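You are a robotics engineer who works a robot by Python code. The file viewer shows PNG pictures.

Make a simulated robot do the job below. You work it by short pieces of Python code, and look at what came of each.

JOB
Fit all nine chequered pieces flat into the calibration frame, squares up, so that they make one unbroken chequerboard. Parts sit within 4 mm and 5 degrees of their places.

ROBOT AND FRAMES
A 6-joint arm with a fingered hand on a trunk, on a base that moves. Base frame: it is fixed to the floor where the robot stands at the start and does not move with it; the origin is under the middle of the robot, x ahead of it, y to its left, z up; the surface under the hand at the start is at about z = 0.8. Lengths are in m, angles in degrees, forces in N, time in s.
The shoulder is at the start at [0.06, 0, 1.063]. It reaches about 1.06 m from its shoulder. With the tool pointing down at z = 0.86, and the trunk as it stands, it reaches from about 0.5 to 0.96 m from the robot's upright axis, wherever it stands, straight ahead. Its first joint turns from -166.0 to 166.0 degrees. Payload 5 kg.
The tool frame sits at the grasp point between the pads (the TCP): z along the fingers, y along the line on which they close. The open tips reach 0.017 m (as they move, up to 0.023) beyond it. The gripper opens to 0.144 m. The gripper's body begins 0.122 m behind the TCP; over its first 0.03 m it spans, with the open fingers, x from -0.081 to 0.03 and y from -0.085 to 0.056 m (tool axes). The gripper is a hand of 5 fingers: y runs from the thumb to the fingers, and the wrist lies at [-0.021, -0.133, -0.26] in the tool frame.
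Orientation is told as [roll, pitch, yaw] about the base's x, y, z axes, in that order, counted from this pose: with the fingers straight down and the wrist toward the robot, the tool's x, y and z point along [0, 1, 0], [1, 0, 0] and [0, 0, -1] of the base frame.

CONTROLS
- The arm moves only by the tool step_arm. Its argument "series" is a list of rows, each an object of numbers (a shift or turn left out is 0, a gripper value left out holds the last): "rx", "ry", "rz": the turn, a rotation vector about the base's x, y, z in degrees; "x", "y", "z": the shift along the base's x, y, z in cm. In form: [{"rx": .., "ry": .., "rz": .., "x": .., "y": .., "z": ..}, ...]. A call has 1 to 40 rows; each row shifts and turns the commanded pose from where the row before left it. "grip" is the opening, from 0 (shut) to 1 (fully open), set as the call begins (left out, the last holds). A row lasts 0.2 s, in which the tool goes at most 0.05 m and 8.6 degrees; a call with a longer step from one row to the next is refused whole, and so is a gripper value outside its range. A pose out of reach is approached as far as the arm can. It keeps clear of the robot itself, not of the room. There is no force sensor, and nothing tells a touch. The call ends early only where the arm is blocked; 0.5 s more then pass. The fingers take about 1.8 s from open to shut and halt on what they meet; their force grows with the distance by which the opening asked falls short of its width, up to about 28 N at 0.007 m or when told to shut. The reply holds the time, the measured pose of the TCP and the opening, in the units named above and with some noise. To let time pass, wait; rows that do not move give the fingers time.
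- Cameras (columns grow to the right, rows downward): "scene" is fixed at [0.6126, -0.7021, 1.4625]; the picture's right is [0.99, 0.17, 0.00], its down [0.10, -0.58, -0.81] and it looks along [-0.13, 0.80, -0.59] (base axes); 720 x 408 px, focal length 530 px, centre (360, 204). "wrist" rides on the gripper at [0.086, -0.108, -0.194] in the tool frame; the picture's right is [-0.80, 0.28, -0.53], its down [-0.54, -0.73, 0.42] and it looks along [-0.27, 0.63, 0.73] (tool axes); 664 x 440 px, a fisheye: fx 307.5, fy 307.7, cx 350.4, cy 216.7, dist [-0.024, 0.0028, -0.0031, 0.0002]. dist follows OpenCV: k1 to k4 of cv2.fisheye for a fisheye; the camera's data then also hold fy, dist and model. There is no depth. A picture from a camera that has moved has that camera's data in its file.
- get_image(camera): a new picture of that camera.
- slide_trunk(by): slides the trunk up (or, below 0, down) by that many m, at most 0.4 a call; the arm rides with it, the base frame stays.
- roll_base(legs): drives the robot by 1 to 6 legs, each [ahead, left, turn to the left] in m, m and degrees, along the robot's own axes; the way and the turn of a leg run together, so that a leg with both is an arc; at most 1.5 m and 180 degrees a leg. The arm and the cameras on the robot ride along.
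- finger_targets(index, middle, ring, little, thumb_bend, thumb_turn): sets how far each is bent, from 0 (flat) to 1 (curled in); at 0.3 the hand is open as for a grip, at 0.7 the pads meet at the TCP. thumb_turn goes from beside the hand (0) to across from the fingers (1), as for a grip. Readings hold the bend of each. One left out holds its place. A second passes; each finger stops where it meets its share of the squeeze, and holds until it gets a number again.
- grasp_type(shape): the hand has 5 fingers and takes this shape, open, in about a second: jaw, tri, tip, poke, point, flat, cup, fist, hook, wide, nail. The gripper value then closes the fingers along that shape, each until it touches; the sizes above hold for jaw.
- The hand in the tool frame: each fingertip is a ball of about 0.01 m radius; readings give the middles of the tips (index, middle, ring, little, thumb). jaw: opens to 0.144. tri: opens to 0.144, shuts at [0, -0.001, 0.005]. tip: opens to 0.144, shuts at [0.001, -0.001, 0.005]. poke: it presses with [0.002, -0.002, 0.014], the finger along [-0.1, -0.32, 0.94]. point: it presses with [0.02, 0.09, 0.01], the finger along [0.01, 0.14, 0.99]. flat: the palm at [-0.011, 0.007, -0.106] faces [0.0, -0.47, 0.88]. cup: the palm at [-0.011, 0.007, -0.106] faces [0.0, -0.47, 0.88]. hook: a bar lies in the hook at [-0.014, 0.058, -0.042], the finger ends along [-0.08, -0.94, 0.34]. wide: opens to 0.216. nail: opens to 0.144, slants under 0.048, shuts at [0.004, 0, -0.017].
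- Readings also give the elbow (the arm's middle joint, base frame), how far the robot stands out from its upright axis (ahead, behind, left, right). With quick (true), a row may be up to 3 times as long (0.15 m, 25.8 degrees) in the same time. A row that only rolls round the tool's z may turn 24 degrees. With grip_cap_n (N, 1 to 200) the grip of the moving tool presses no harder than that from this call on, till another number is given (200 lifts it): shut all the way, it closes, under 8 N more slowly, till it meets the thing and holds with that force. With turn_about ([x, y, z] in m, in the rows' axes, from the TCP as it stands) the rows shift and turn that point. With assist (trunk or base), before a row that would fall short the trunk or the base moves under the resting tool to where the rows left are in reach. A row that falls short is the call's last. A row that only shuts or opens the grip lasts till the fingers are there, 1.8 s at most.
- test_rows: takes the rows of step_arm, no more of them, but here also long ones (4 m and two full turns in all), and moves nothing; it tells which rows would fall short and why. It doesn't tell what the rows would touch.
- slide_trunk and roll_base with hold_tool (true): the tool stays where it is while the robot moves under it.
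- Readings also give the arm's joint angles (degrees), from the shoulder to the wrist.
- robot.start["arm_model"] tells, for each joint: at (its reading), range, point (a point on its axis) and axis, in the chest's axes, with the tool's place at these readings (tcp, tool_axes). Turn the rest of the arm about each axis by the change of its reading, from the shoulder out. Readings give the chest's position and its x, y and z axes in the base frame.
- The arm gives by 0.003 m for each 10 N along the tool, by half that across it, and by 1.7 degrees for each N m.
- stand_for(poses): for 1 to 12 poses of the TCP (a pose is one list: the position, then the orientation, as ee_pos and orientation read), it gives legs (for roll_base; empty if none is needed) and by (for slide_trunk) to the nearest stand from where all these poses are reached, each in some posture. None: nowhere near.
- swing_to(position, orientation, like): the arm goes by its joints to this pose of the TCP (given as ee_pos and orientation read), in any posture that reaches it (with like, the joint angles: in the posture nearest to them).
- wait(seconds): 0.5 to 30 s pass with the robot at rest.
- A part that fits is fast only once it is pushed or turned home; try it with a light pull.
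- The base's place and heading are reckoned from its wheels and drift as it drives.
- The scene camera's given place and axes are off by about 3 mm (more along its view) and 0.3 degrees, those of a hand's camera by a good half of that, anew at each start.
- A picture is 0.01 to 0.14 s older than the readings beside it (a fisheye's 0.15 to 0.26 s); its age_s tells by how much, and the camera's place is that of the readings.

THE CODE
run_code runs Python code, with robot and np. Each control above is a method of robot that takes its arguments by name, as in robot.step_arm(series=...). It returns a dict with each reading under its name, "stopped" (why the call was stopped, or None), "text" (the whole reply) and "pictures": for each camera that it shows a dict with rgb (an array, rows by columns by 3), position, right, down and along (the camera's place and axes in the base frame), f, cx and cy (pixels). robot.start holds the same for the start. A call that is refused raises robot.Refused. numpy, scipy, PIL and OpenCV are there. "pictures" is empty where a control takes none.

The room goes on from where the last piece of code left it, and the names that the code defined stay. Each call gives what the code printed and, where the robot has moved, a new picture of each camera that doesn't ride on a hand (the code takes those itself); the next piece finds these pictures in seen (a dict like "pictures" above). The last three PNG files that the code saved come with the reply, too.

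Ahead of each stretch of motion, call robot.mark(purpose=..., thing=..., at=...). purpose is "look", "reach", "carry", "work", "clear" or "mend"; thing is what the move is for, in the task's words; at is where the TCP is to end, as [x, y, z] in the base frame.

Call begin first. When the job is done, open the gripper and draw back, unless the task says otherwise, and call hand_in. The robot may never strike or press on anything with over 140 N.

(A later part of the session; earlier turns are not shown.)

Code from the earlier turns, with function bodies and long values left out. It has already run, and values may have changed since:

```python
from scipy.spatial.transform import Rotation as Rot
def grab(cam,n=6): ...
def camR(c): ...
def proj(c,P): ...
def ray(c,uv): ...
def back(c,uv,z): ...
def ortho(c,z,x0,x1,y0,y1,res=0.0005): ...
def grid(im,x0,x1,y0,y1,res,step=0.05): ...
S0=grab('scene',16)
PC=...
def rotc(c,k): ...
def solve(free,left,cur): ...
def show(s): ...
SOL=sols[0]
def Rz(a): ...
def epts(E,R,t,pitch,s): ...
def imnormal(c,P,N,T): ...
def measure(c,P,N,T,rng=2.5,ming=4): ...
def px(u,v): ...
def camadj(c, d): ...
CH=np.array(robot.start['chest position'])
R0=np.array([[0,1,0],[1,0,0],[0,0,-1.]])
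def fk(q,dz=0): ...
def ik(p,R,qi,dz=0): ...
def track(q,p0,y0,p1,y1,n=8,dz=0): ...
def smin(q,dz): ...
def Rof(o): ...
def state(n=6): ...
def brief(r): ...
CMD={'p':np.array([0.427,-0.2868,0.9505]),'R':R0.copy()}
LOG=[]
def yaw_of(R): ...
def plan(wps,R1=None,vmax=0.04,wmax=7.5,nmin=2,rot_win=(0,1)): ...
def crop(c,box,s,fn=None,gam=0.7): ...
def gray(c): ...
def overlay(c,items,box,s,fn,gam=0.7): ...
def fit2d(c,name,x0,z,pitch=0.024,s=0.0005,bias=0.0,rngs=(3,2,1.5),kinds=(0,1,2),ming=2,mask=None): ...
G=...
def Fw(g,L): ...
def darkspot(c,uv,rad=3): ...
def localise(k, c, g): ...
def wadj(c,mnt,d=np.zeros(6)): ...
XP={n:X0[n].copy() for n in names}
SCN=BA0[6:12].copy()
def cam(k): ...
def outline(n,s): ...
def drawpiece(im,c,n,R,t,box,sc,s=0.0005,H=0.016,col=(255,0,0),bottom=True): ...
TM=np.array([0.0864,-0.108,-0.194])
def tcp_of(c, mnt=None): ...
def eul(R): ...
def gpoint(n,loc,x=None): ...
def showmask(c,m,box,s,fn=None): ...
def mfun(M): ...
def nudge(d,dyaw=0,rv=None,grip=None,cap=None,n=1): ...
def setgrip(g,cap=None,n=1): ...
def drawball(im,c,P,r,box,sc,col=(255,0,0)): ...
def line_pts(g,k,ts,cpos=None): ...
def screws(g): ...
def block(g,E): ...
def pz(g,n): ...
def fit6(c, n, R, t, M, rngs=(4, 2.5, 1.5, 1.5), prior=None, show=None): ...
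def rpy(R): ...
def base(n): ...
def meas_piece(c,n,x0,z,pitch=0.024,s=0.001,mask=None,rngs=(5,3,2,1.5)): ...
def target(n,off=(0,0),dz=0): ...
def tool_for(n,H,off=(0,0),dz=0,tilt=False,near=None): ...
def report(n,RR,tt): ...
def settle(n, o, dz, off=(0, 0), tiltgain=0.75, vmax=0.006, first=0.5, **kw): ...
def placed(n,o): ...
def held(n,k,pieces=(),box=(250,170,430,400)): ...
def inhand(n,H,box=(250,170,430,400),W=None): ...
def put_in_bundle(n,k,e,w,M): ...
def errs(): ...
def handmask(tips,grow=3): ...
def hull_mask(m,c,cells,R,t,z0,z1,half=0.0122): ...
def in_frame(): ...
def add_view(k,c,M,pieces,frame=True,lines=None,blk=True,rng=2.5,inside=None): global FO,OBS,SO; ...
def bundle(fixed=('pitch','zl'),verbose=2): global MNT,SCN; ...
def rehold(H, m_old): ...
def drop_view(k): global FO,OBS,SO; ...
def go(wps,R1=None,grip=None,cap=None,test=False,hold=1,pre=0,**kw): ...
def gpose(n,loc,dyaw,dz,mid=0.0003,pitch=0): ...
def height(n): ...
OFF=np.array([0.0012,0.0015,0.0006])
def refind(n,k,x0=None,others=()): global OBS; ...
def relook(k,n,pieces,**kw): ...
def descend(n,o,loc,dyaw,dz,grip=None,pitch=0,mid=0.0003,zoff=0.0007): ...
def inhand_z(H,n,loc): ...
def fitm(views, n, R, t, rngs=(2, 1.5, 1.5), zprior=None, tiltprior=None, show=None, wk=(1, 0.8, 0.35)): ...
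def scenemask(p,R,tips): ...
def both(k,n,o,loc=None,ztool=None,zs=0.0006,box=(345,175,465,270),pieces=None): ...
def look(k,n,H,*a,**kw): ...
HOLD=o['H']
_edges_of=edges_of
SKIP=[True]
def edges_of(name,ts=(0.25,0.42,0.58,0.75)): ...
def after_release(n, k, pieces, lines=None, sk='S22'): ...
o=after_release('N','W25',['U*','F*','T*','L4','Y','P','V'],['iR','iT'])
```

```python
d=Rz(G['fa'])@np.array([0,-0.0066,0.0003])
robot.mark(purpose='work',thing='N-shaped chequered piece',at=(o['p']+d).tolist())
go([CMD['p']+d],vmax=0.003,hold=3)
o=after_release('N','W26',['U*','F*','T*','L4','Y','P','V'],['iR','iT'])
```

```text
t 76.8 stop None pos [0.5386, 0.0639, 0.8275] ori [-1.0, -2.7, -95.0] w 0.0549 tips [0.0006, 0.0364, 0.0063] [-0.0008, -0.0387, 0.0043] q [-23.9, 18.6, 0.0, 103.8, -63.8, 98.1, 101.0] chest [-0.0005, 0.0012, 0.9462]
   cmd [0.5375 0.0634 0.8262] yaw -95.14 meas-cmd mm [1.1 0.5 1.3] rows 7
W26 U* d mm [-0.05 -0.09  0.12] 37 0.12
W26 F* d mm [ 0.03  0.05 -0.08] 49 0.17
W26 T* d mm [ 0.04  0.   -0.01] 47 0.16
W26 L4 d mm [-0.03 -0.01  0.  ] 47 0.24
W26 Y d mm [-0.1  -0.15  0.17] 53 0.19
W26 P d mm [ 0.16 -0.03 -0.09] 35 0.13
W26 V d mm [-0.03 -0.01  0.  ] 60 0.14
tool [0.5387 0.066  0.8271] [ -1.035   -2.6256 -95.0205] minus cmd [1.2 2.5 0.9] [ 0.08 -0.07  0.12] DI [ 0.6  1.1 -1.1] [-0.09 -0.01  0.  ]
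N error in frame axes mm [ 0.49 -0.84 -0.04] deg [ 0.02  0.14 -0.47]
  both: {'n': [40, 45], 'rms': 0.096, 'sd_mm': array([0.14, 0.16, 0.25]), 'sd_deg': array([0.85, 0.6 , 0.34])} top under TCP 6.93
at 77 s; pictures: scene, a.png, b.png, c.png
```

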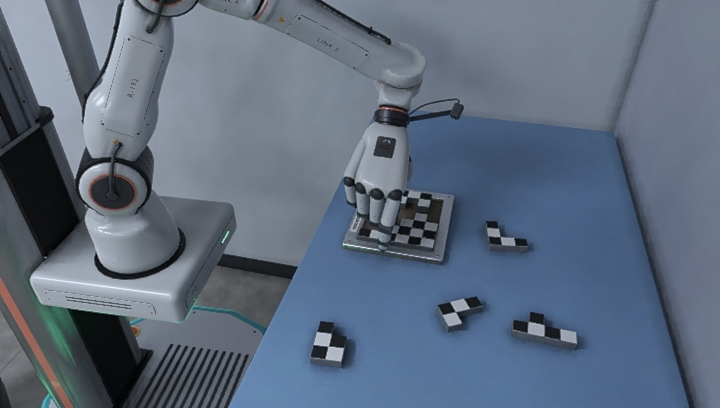

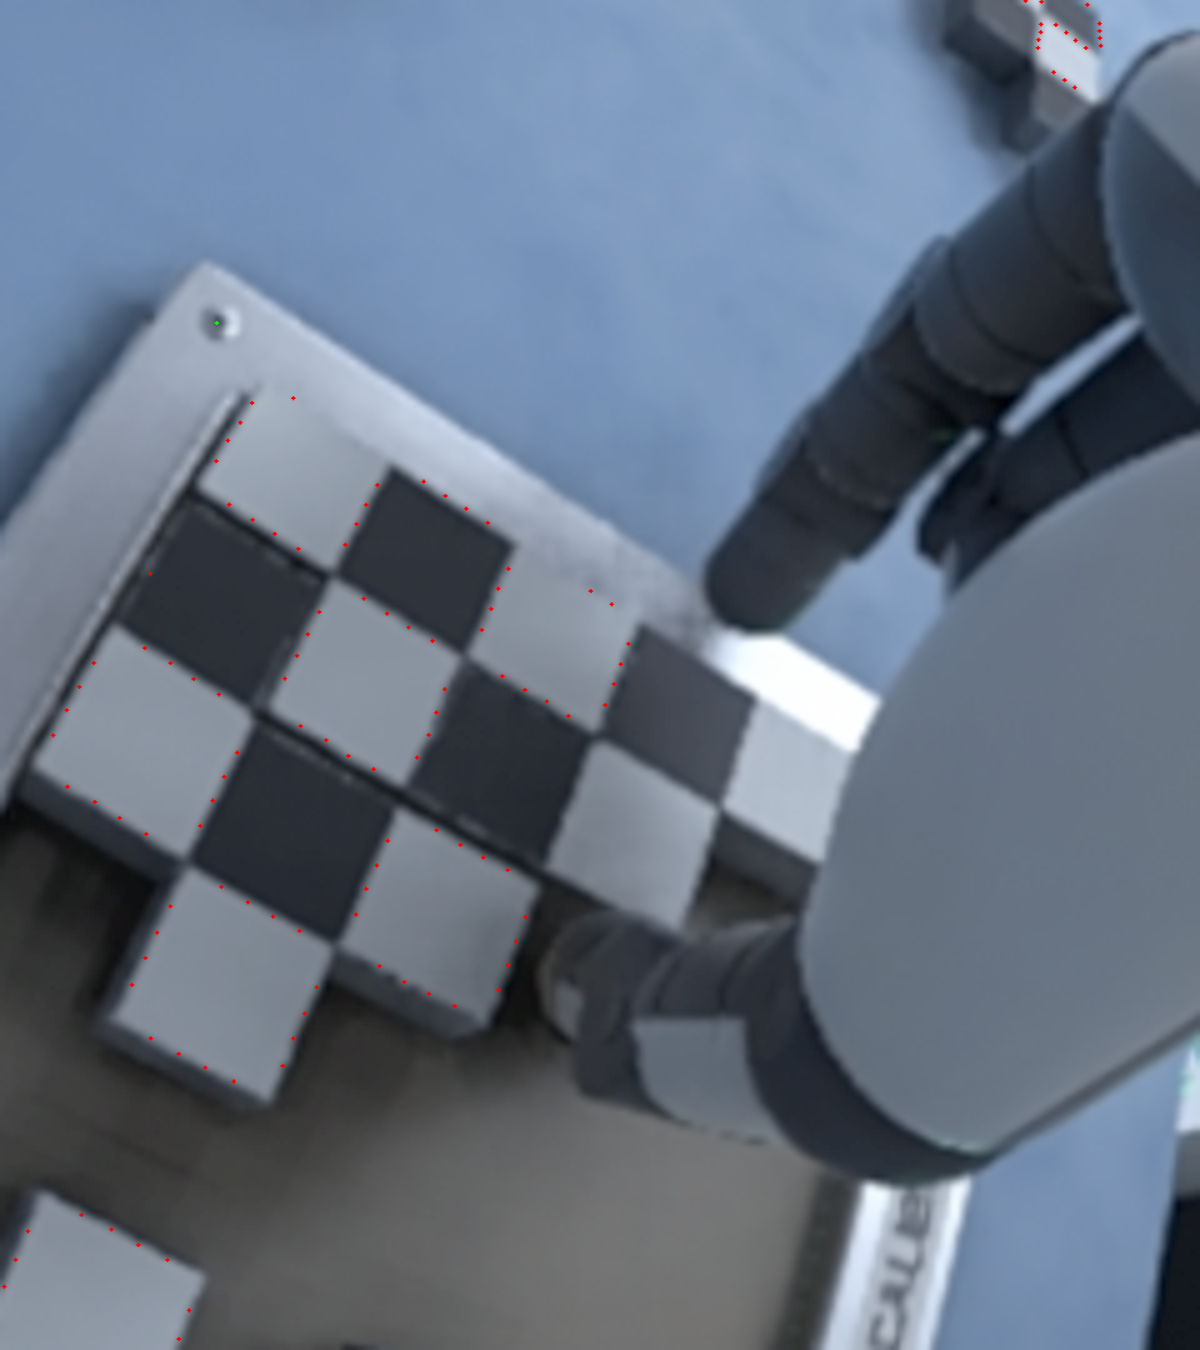

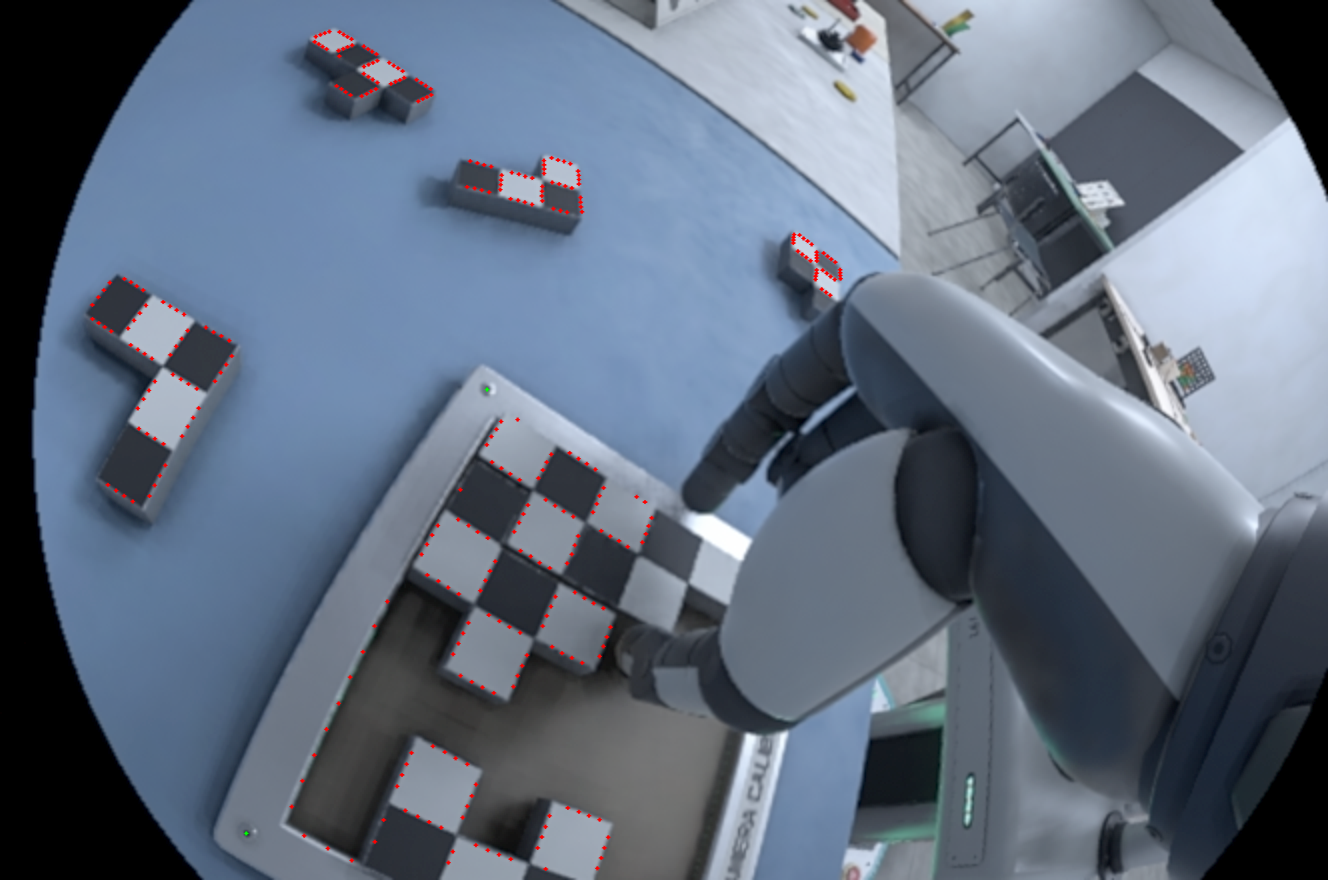

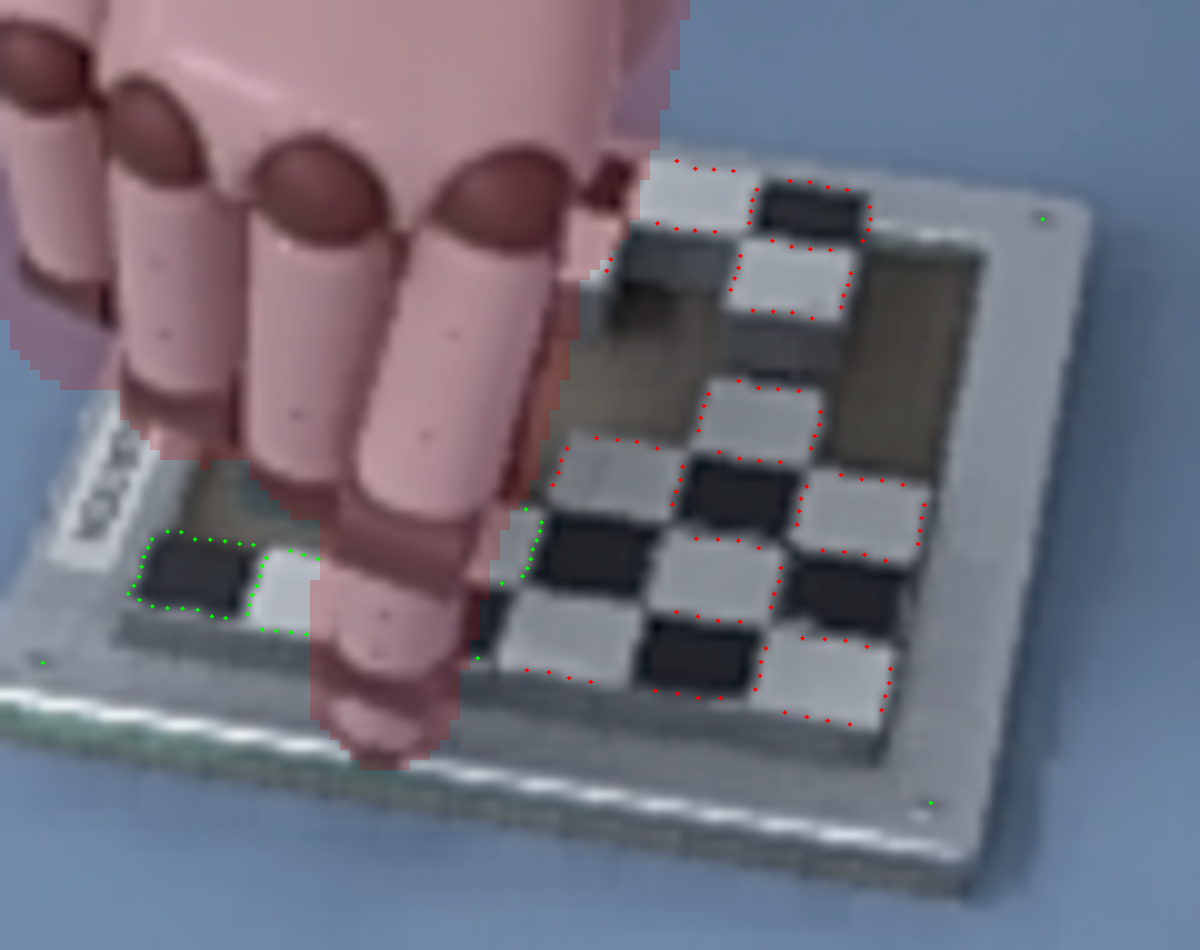

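```python
put_in_bundle('N','W26',o['e'],o['w'],o['M']); errs()
robot.mark(purpose='clear',thing='N-shaped chequered piece',at=(o['p']+[0,0.002,0.024]).tolist())
go([CMD['p']+[0.0002,0.003,0.006],CMD['p']+[0.0002,0.003,0.024]],vmax=0.014,hold=0)
pg,Rg=gpose('Y',(1.12,0.5),-90,0.0063,0.0,-2.3); print(pg,eul(Rg))
hv=pg-OFF+[0,0,0.022]; wp=[0.5*(CMD['p']+hv)+[0,0,0.012],hv]
go(wp,Rg,test=True)
q=np.array(LOG[-1]['joint angles']); dzc=LOG[-1]['chest position'][2]-CH[2]
for z in (0.022,0,0.04):
    qq,e=ik(pg+[0,0,z],Rg,q,dzc); print(np.round(qq),e,smin(qq,dzc))
```

```text
U error in frame axes mm [-0.23  0.37  0.  ] deg [ 0.    0.   -0.54]
F error in frame axes mm [0.36 0.58 0.  ] deg [ 0.    0.   -0.08]
T error in frame axes mm [ 0.23 -0.88  0.  ] deg [0.   0.   0.11]
N error in frame axes mm [ 0.48 -0.81  0.  ] deg [ 0.    0.   -0.26]
t 77.8 stop None pos [0.5383, 0.0671, 0.8502] ori [-1.0, -2.7, -95.1] w 0.0567 tips [-0.0006, 0.0381, 0.0064] [-0.0008, -0.0387, 0.0043] q [-24.1, 17.2, 0.0, 102.2, -65.0, 101.6, 98.0] chest [-0.0004, 0.0011, 0.9462]
   cmd [0.5377 0.0664 0.8502] yaw -95.14 meas-cmd mm [0.6 0.7 0. ] rows 2
[ 0.7973 -0.1079  0.8217] [  0.      -2.3    -96.7046]
11 every row is in reach
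[ -3.  58.   0.  37. -75. 112.  64.] 1.976787345157317e-08 0.03887219236921176
[ -3.  59.   0.  40. -74. 109.  68.] 9.410973510772753e-10 0.04301761245842183
[ -3.  59.   0.  34. -77. 115.  61.] 7.44149342492381e-12 0.03458713431571317
at 78 s; pictures: scene
```

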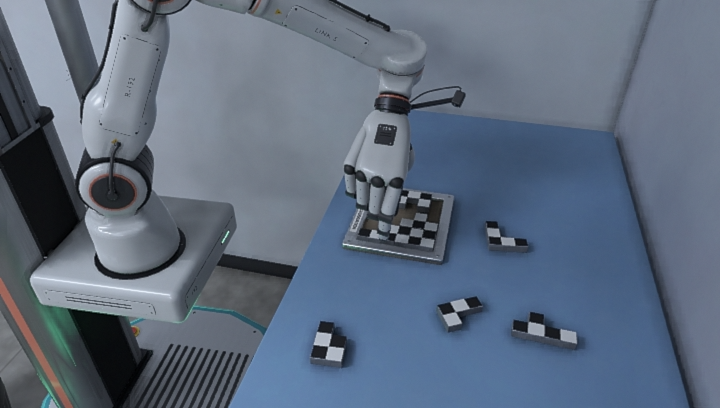

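```python
wall=back(camadj(S0,SCN),np.array([[615,132.],[655,280],[690,405]]),0.7995); print(wall)
camx=(hv+Rg@TM)[0]; print('camera x',camx)
assert wall[:,0].min()-camx>0.07
robot.mark(purpose='reach',thing='Y-shaped chequered piece',at=pg.tolist())
go(wp,Rg,grip=0.44,vmax=0.045,hold=3)
o=look('W27',None,None,['Y'],dob=False,lines=[],blk=False)
```

```text
[[ 1.0619  0.5915  0.7995]
 [ 1.0147  0.0428  0.7995]
 [ 0.9948 -0.2075  0.7995]]
camera x 0.8953881812509797
t 80.8 stop None pos [0.7949, -0.1084, 0.8437] ori [-0.1, -2.4, -96.7] w 0.0625 tips [-0.0007, 0.041, 0.0061] [-0.0005, -0.043, 0.0046] q [-2.9, 57.1, 0.0, 39.1, -74.9, 111.3, 65.1] chest [0.0025, 0.0008, 0.9463]
   cmd [ 0.7961 -0.1094  0.8431] yaw -96.70 meas-cmd mm [-1.2  1.   0.6] rows 13
W27 Y d mm [0.04 0.02 0.02] 41 0.15
tool [ 0.7951 -0.108   0.8452] [ -0.1917  -2.3312 -96.687 ] minus cmd [-1.   1.5  2. ] [-0.19 -0.03  0.02] DI [-0.6 -0.5  0. ] [-0.02 -0.   -0.08]
at 81 s; pictures: scene, a.png, b.png
```

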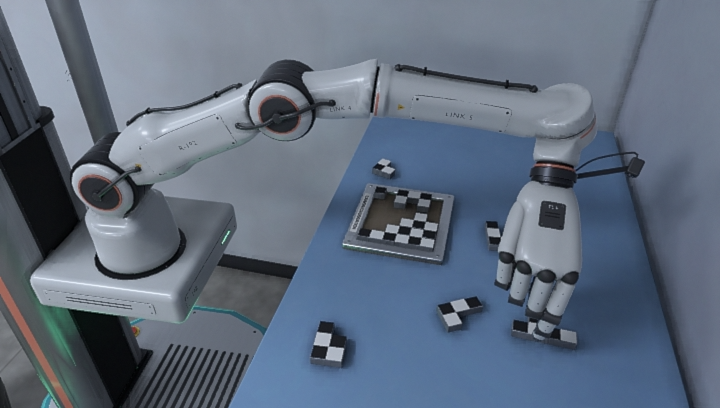

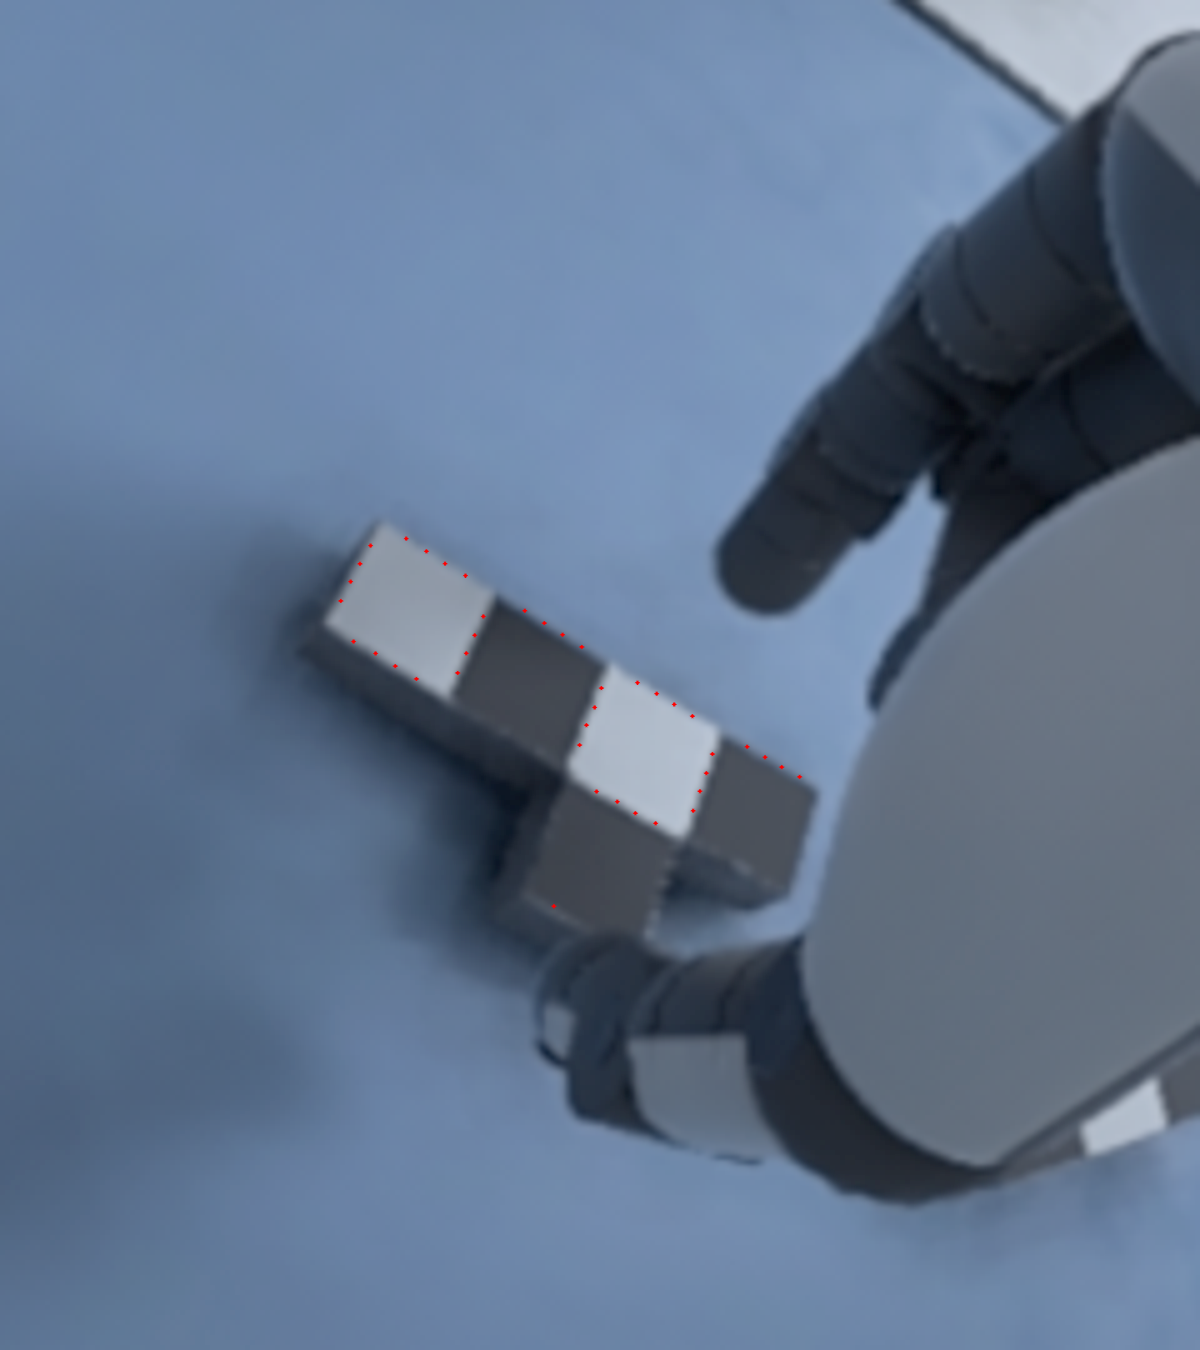

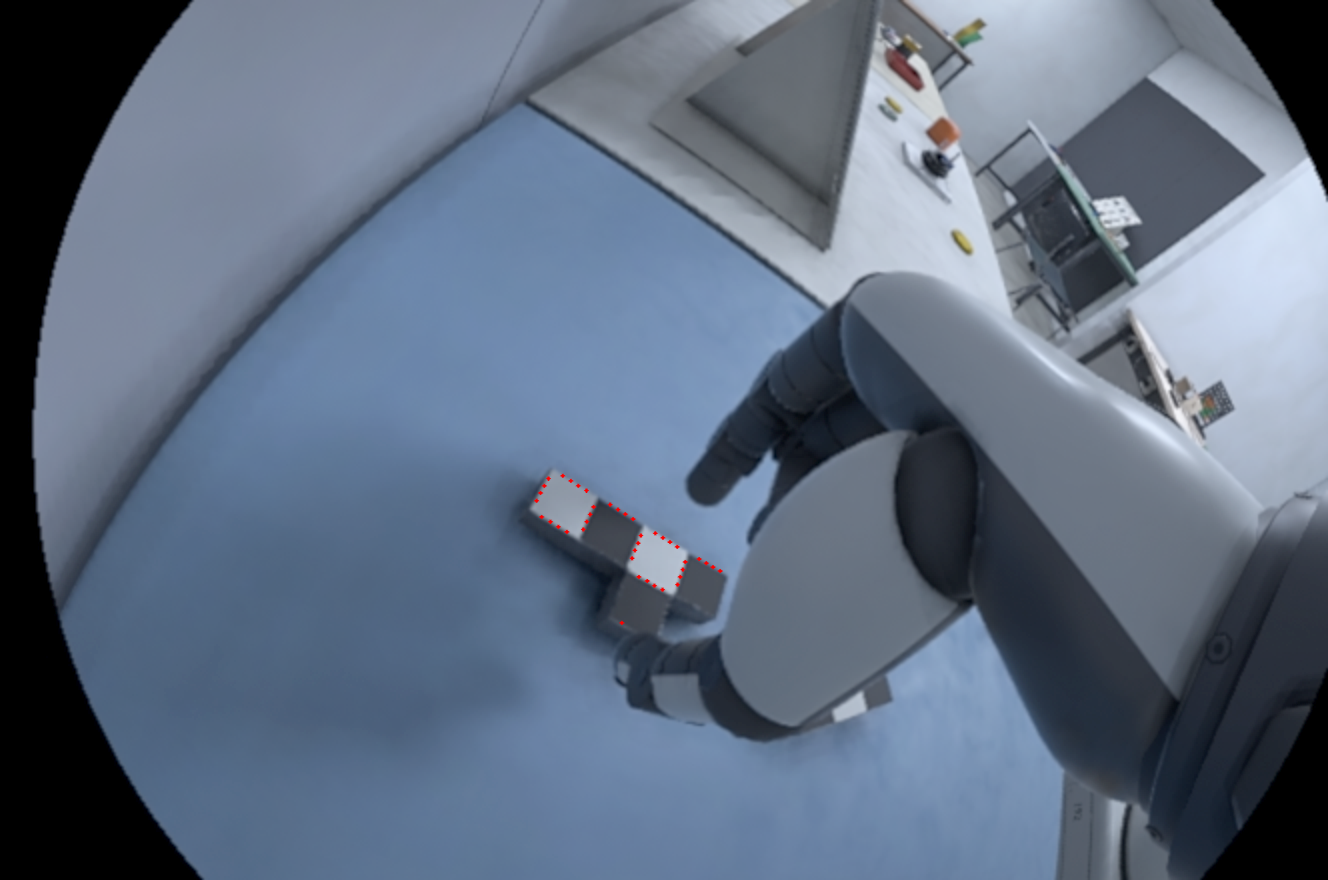

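```python
SKIP[0]=False
descend('Y',o,(1.12,0.5),-90,0.0063,pitch=-2.3,mid=0.0,zoff=0.0012)
height('Y')
```

```text
descend mm [  2.3   0.1 -22.6] to [ 0.7974 -0.1078  0.8218]
t 82.6 stop None pos [0.7993, -0.1065, 0.8206] ori [0.3, -2.3, -96.7] w 0.0625 tips [-0.0007, 0.041, 0.0061] [-0.0005, -0.043, 0.0046] q [-2.9, 58.1, 0.0, 40.6, -73.2, 108.1, 68.5] chest [0.0025, 0.0008, 0.9463]
   cmd [ 0.7984 -0.1093  0.8206] yaw -96.69 meas-cmd mm [0.9 2.8 0. ] rows 6
TCP over top mm: by picture 6.2, by reading 5.1, by camera pose 4.9
tips in piece mm [array([ 27.4, -29.7,   0.3]), array([27.7, 54.2, -1.3])]
at 83 s; pictures: scene
```

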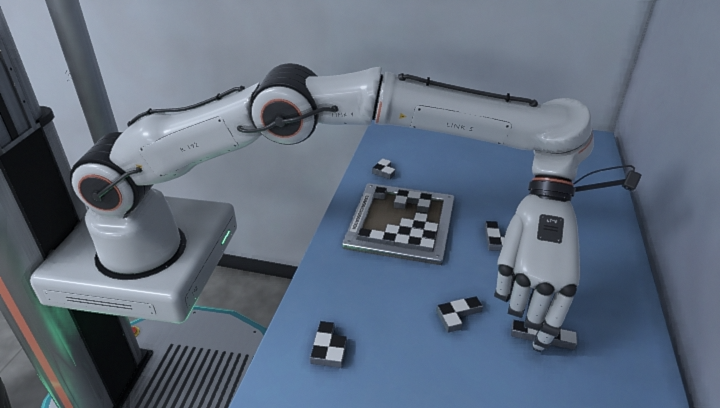

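```python
go([CMD['p']+[0,0,0.0008]],nmin=1,hold=0)
setgrip(0,10)
HOLD,Wg,Mg=held('Y','Wg'); print('top under TCP',inhand_z(HOLD,'Y',(1.12,0.5))*1000)
pt,Rt=tool_for('Y',HOLD,dz=0.0,tilt=True); print(pt,eul(Rt))
robot.mark(purpose='carry',thing='Y-shaped chequered piece',at=pt.tolist())
go([CMD['p']+[0,0,0.012]],vmax=0.008)
HOLD=inhand('Y',HOLD); print('top under TCP',inhand_z(HOLD,'Y',(1.12,0.5))*1000)
```

```text
t 83.0 stop None pos [0.7984, -0.1069, 0.8206] ori [0.3, -2.3, -96.7] w 0.0625 tips [-0.0007, 0.041, 0.0061] [-0.0005, -0.043, 0.0046] q [-2.8, 57.9, 0.0, 40.9, -73.2, 107.9, 68.6] chest [0.0024, 0.0007, 0.9464]
   cmd [ 0.7984 -0.1093  0.8214] yaw -96.69 meas-cmd mm [ 0.   2.4 -0.8] rows 1
t 84.7 stop None pos [0.7984, -0.1068, 0.8208] ori [0.3, -2.3, -96.7] w 0.0409 tips [-0.0001, 0.0296, 0.0059] [0.0003, -0.0326, 0.0035] q [-2.8, 57.9, 0.0, 40.9, -73.2, 108.0, 68.6] chest [0.0025, 0.0008, 0.9464]
tool [ 0.7993 -0.1074  0.8213] [  0.2522  -2.2457 -96.6096] piece [-0.87 -0.18 -5.89] top over its rest mm 0.13 moved [1.5 0.8 0.8] {'n': 60, 'rms': 0.091, 'sd_mm': array([0.29, 0.44, 0.75]), 'sd_deg': array([0.93, 0.66, 0.4 ])}
tips in piece mm [array([ 26.8, -18.4,   0.7]), array([28. , 43.9,  1.6])]
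top under TCP 5.820481023833535
[0.611 0.153 0.826] [ 0.0612 -1.3795 -5.3784]
t 85.5 stop None pos [0.7984, -0.107, 0.8337] ori [0.3, -2.3, -96.7] w 0.0414 tips [-0.0001, 0.0296, 0.0059] [0.0003, -0.0326, 0.0035] q [-2.9, 57.8, 0.0, 39.4, -74.0, 109.7, 66.7] chest [0.0025, 0.0008, 0.9463]
   cmd [ 0.7984 -0.1093  0.8334] yaw -96.69 meas-cmd mm [0.  2.3 0.3] rows 3
piece [ 1.31  0.33 -6.47] top over its rest mm 12.10 {'n': 62, 'rms': 0.1, 'sd_mm': array([0.34, 0.51, 0.87]), 'sd_deg': array([0.81, 0.79, 0.49])} slip mm [-0.62  0.82  0.59] [ 2.14 -0.55  0.61]
top under TCP 6.076736001278141
at 86 s; pictures: scene, a.png
```

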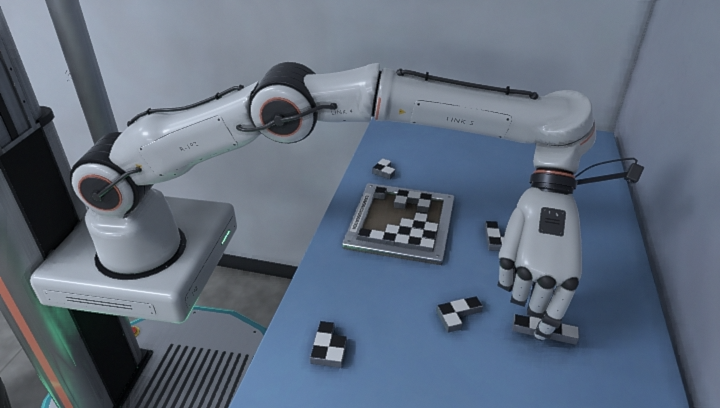

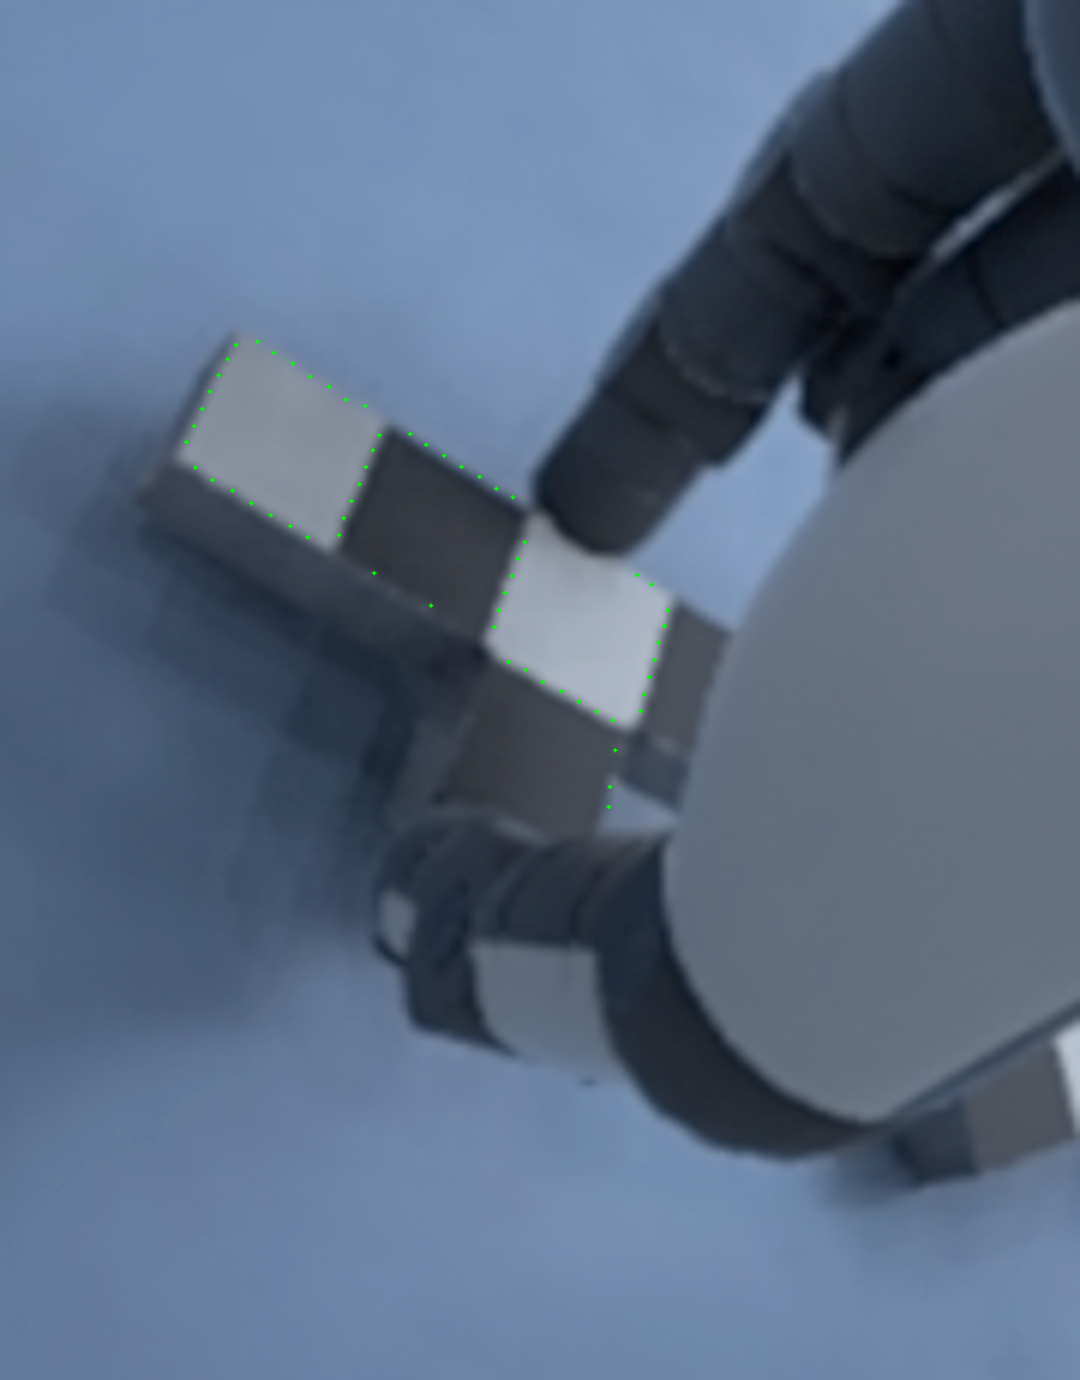

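```python
from scipy.optimize import minimize
SB=0.6
def cur_err(n):
    Rp,tp=target(n); cm=np.r_[np.mean(PC[n][0],0)*0.024,0]; x=XP[n+'*']; RR=Rz(x[2])
    e=((np.r_[x[:2],G['zb']]+RR@cm)-(tp+Rp@cm))@Rz(G['fa']); return np.r_[e[:2]*1000,(x[2]-rpy(Rp)[2]+180)%360-180]
OWN={c:n for n in SOL for c in SOL[n][3]}; OWN[(0,6)]='#'
CEN={n:np.mean(list(SOL[n][3]),0)*24 for n in SOL}
def gaps(E):
    out=[]
    def disp(n,pt):
        if n in('#','wall'): return np.zeros(2)
        r=pt-CEN[n]; return E[n][:2]+np.radians(E[n][2])*np.array([-r[1],r[0]])
    for c,n in OWN.items():
        for d in((1,0),(0,1),(-1,0),(0,-1)):
            m=OWN.get((c[0]+d[0],c[1]+d[1]),'wall')
            if m==n or n=='#' or (m not in('wall','#') and m<n): continue
            d=np.array(d); t=np.array([-d[1],d[0]])
            for sg in(-1,1):
                pt=np.array(c)*24+12*d+11.4*sg*t; g0=2*SB if m!='wall' else SB+(G['ia']*1000-72 if d[0] else G['ib']*1000-84)
                out.append((n,m,g0+(disp(m,pt)-disp(n,pt))@d))
    return out
def best(n,wts={'P':3,'L3':3}):
    E={m:cur_err(m) for m in in_frame()}; free=[m for m in SOL if m not in E]
    def f(x):
        E.update({m:x[3*i:3*i+3] for i,m in enumerate(free)})
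        return sum(max(wts.get(a,1) if a in free else 0,wts.get(b,1) if b in free else 0)*np.exp(-g/0.4) for a,b,g in gaps(E))
    r=minimize(f,np.zeros(3*len(free)),method='BFGS'); f(r.x)
    for m in free: print(m,np.round(E[m],2),'least gap %.2f'%min(g for a,b,g in gaps(E) if m in(a,b)))
    return E[n]
def gaps_now(n,e,w):
    E={m:cur_err(m) for m in in_frame()}; ins=list(E)+['wall','#']; E.update({m:np.zeros(3) for m in SOL if m not in E}); E[n]=np.r_[e[:2]*1000,w[2]]; d={}
    for a,b,g in gaps(E):
        if n in(a,b):
            m=b if a==n else a
            if m in ins: d[m]=min(d.get(m,9),round(float(g),2))
    print('gaps mm',d)
TY=best('Y')
pt,Rt=tool_for('Y',HOLD,off=TY[:2]/1000,dz=0.02,tilt=True); Rt=Rz(yaw_of(Rt))@R0@Rot.from_rotvec([np.radians(-2.3),0,0]).as_matrix(); b=pt-OFF; a=CMD['p']
wp=[a+[0,0,0.022],np.r_[b[:2],b[2]+0.014],b]
go(wp,Rt,vmax=0.035,wmax=8.0,rot_win=(0.03,0.92),test=True)
go(wp,Rt,vmax=0.035,wmax=8.0,rot_win=(0.03,0.92),hold=3)
o=look('W28','Y',HOLD,['U*','F*','N*','T*','L3','V'],dob=False)
o=both('S22','Y',o,(1.12,0.5),0.0057); gaps_now('Y',o['e'],o['w'])
```

```text
P [ 0.06 -0.45  0.11] least gap 1.31
L4 [-0.21 -0.19  0.37] least gap 1.02
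L3 [-0.22 -0.09 -0.2 ] least gap 0.99
V [-0.02  0.24  0.49] least gap 0.84
Y [0.19 0.35 0.11] least gap 0.90
16 every row is in reach
t 89.4 stop None pos [0.6086, 0.1534, 0.8446] ori [0.0, -2.3, -5.1] w 0.0413 tips [-0.0001, 0.0296, 0.0059] [0.0003, -0.0326, 0.0035] q [-19.8, 4.0, 0.0, 119.9, -47.0, 28.5, 49.6] chest [0.0017, 0.0009, 0.9459]
   cmd [0.6091 0.1524 0.8457] yaw -4.78 meas-cmd mm [-0.5  1.  -1.1] rows 19
W28 U* d mm [-0.02 -0.03 -0.09] 47 0.22
W28 F* d mm [0. 0. 0.] 0 0
W28 N* d mm [-0.    0.16  0.07] 37 0.12
W28 T* d mm [-0.   -0.01  0.08] 12 0.14
W28 L3 d mm [0.05 0.03 0.  ] 40 0.09
W28 V d mm [0. 0. 0.] 5 0.47
tool [0.6072 0.1542 0.8453] [-0.0428 -2.5014 -4.991 ] minus cmd [-1.9  1.8 -0.4] [-0.04 -0.2  -0.21] DI [-0.4  0.5 -0.6] [-0.05 -0.06  0.06]
Y error in frame axes mm [-2.91  0.36 18.47] deg [-1.07  1.4  -0.27]
{'n': 70, 'rms': 0.116, 'sd_mm': array([0.44, 0.25, 0.69]), 'sd_deg': array([0.68, 0.67, 0.42])} slip mm [0.04 0.04 0.11] [ 0.38 -0.45  0.01]
Y error in frame axes mm [-2.99  0.37 18.51] deg [-0.98  1.6  -0.3 ]
  both: {'n': [70, 46], 'rms': 0.105, 'sd_mm': array([0.15, 0.09, 0.21]), 'sd_deg': array([0.48, 0.6 , 0.34])} top under TCP 6.23
gaps mm {'U': -1.5, 'F': -2.4, 'wall': 0.9}
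at 89 s; pictures: scene, a.png, b.png, c.png
```

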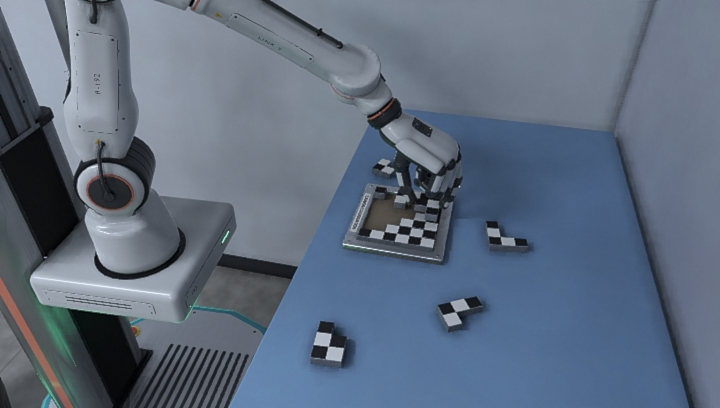

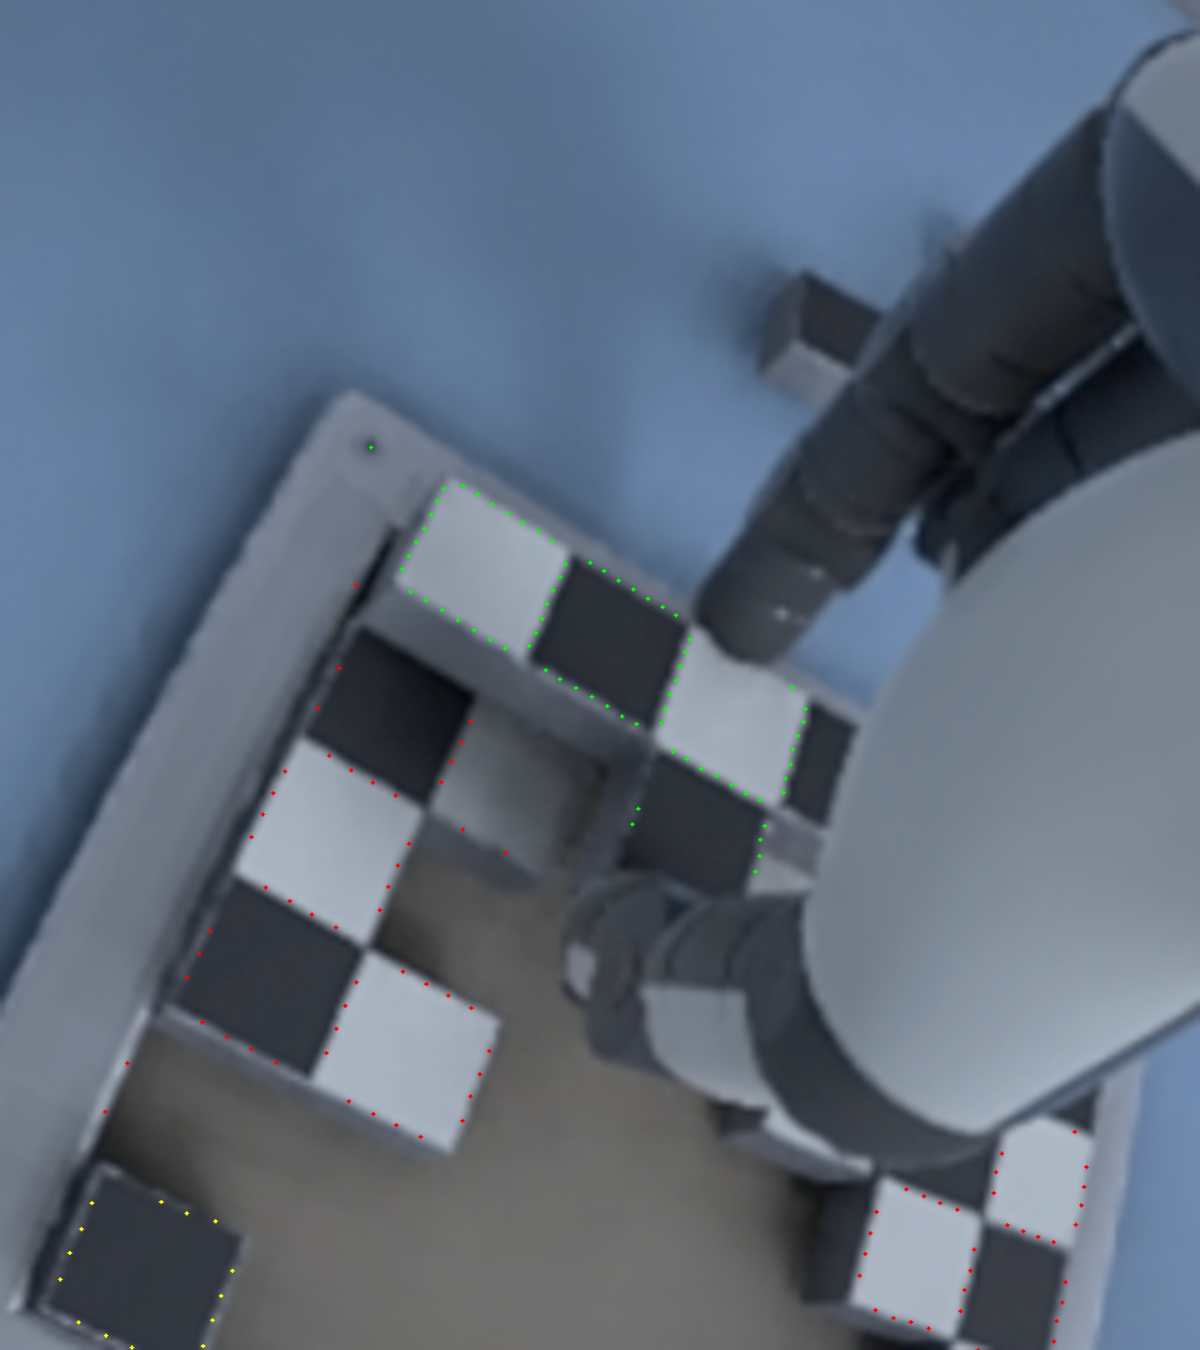

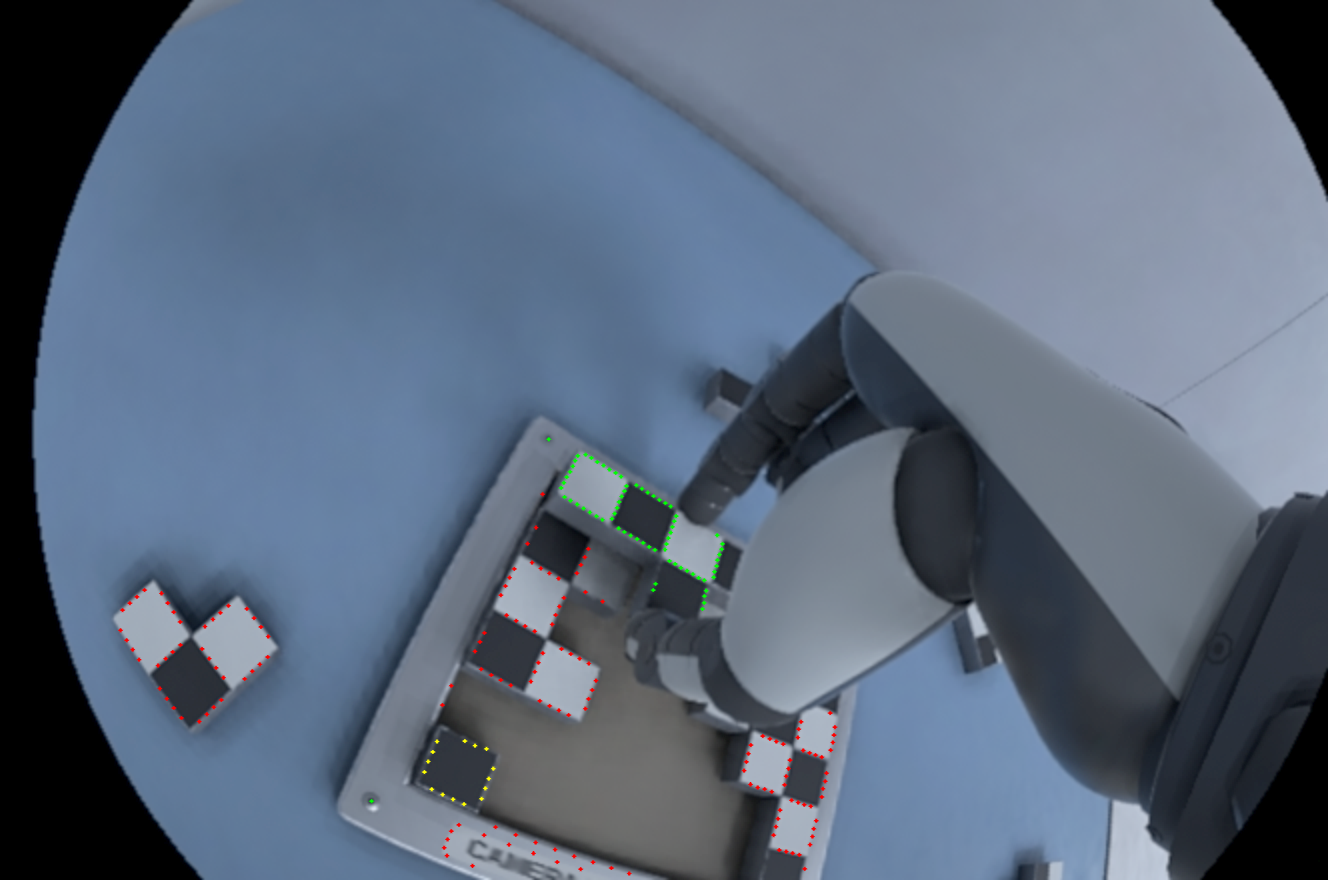

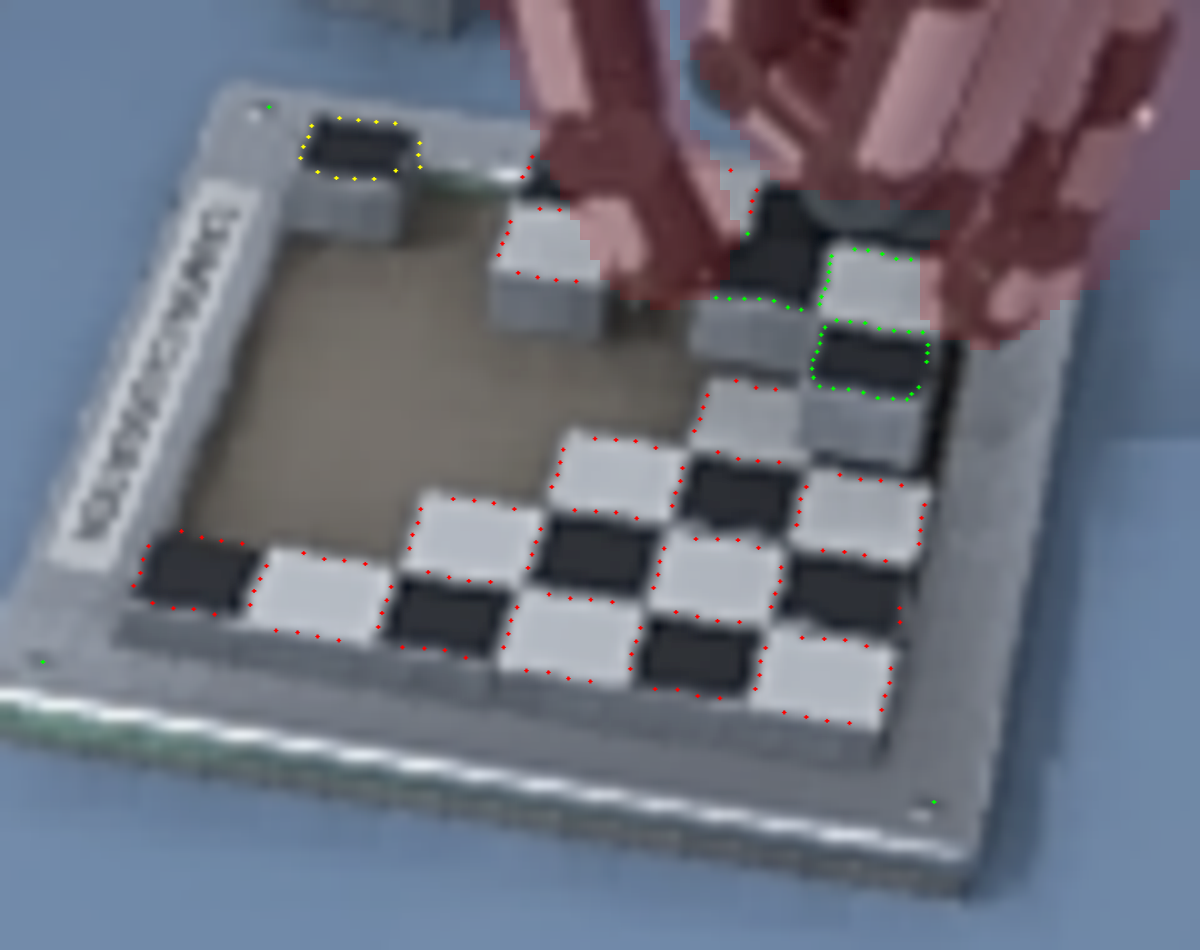

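```python
HOLD=o['H']
settle('Y',o,0.0182,off=(0.0006,0.0004),tiltgain=0.8,vmax=0.005,hold=3)
o=look('W29','Y',HOLD,['U*','N*','T*','L3'],dob=False)
o=both('S22','Y',o,(1.12,0.5),0.0060); gaps_now('Y',o['e'],o['w'])
```

```text
move mm [ 3.46 -0.38 -0.55] turn [ 0.78 -1.28  0.3 ]
t 90.9 stop None pos [0.6135, 0.152, 0.8448] ori [0.8, -3.4, -4.6] w 0.0413 tips [-0.0001, 0.0296, 0.0059] [0.0003, -0.0326, 0.0035] q [-19.1, 4.1, 0.0, 120.4, -47.7, 25.8, 51.3] chest [0.0018, 0.0009, 0.9459]
   cmd [0.6125 0.1521 0.8451] yaw -4.53 meas-cmd mm [ 1.  -0.1 -0.3] rows 4
W29 U* d mm [-0.02 -0.08 -0.02] 49 0.2
W29 N* d mm [0.01 0.15 0.11] 36 0.1
W29 T* d mm [-0.    0.07  0.16] 16 0.13
W29 L3 d mm [ 0.07  0.02 -0.02] 40 0.1
tool [0.6118 0.1541 0.8455] [ 0.7474 -3.5489 -4.5313] minus cmd [-0.7  2.1  0.4] [-0.04  0.03 -0.  ] DI [-1.   2.6  1. ] [ 0.05  0.01 -0.02]
Y error in frame axes mm [ 1.76  0.84 18.8 ] deg [-0.37  0.42  0.14]
{'n': 68, 'rms': 0.11, 'sd_mm': array([0.48, 0.25, 0.73]), 'sd_deg': array([0.66, 0.69, 0.42])} slip mm [ 0.02  0.06 -0.  ] [-0.14 -0.17  0.05]
Y error in frame axes mm [ 2.72  0.39 17.29] deg [-0.95 -0.07 -0.26]
  both: {'n': [68, 54], 'rms': 0.157, 'sd_mm': array([0.15, 0.09, 0.22]), 'sd_deg': array([0.5 , 0.63, 0.37])} top under TCP 7.90
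gaps mm {'U': 0.82, 'F': 0.98, 'wall': -1.36}
at 91 s; pictures: scene, a.png, b.png, c.png
```

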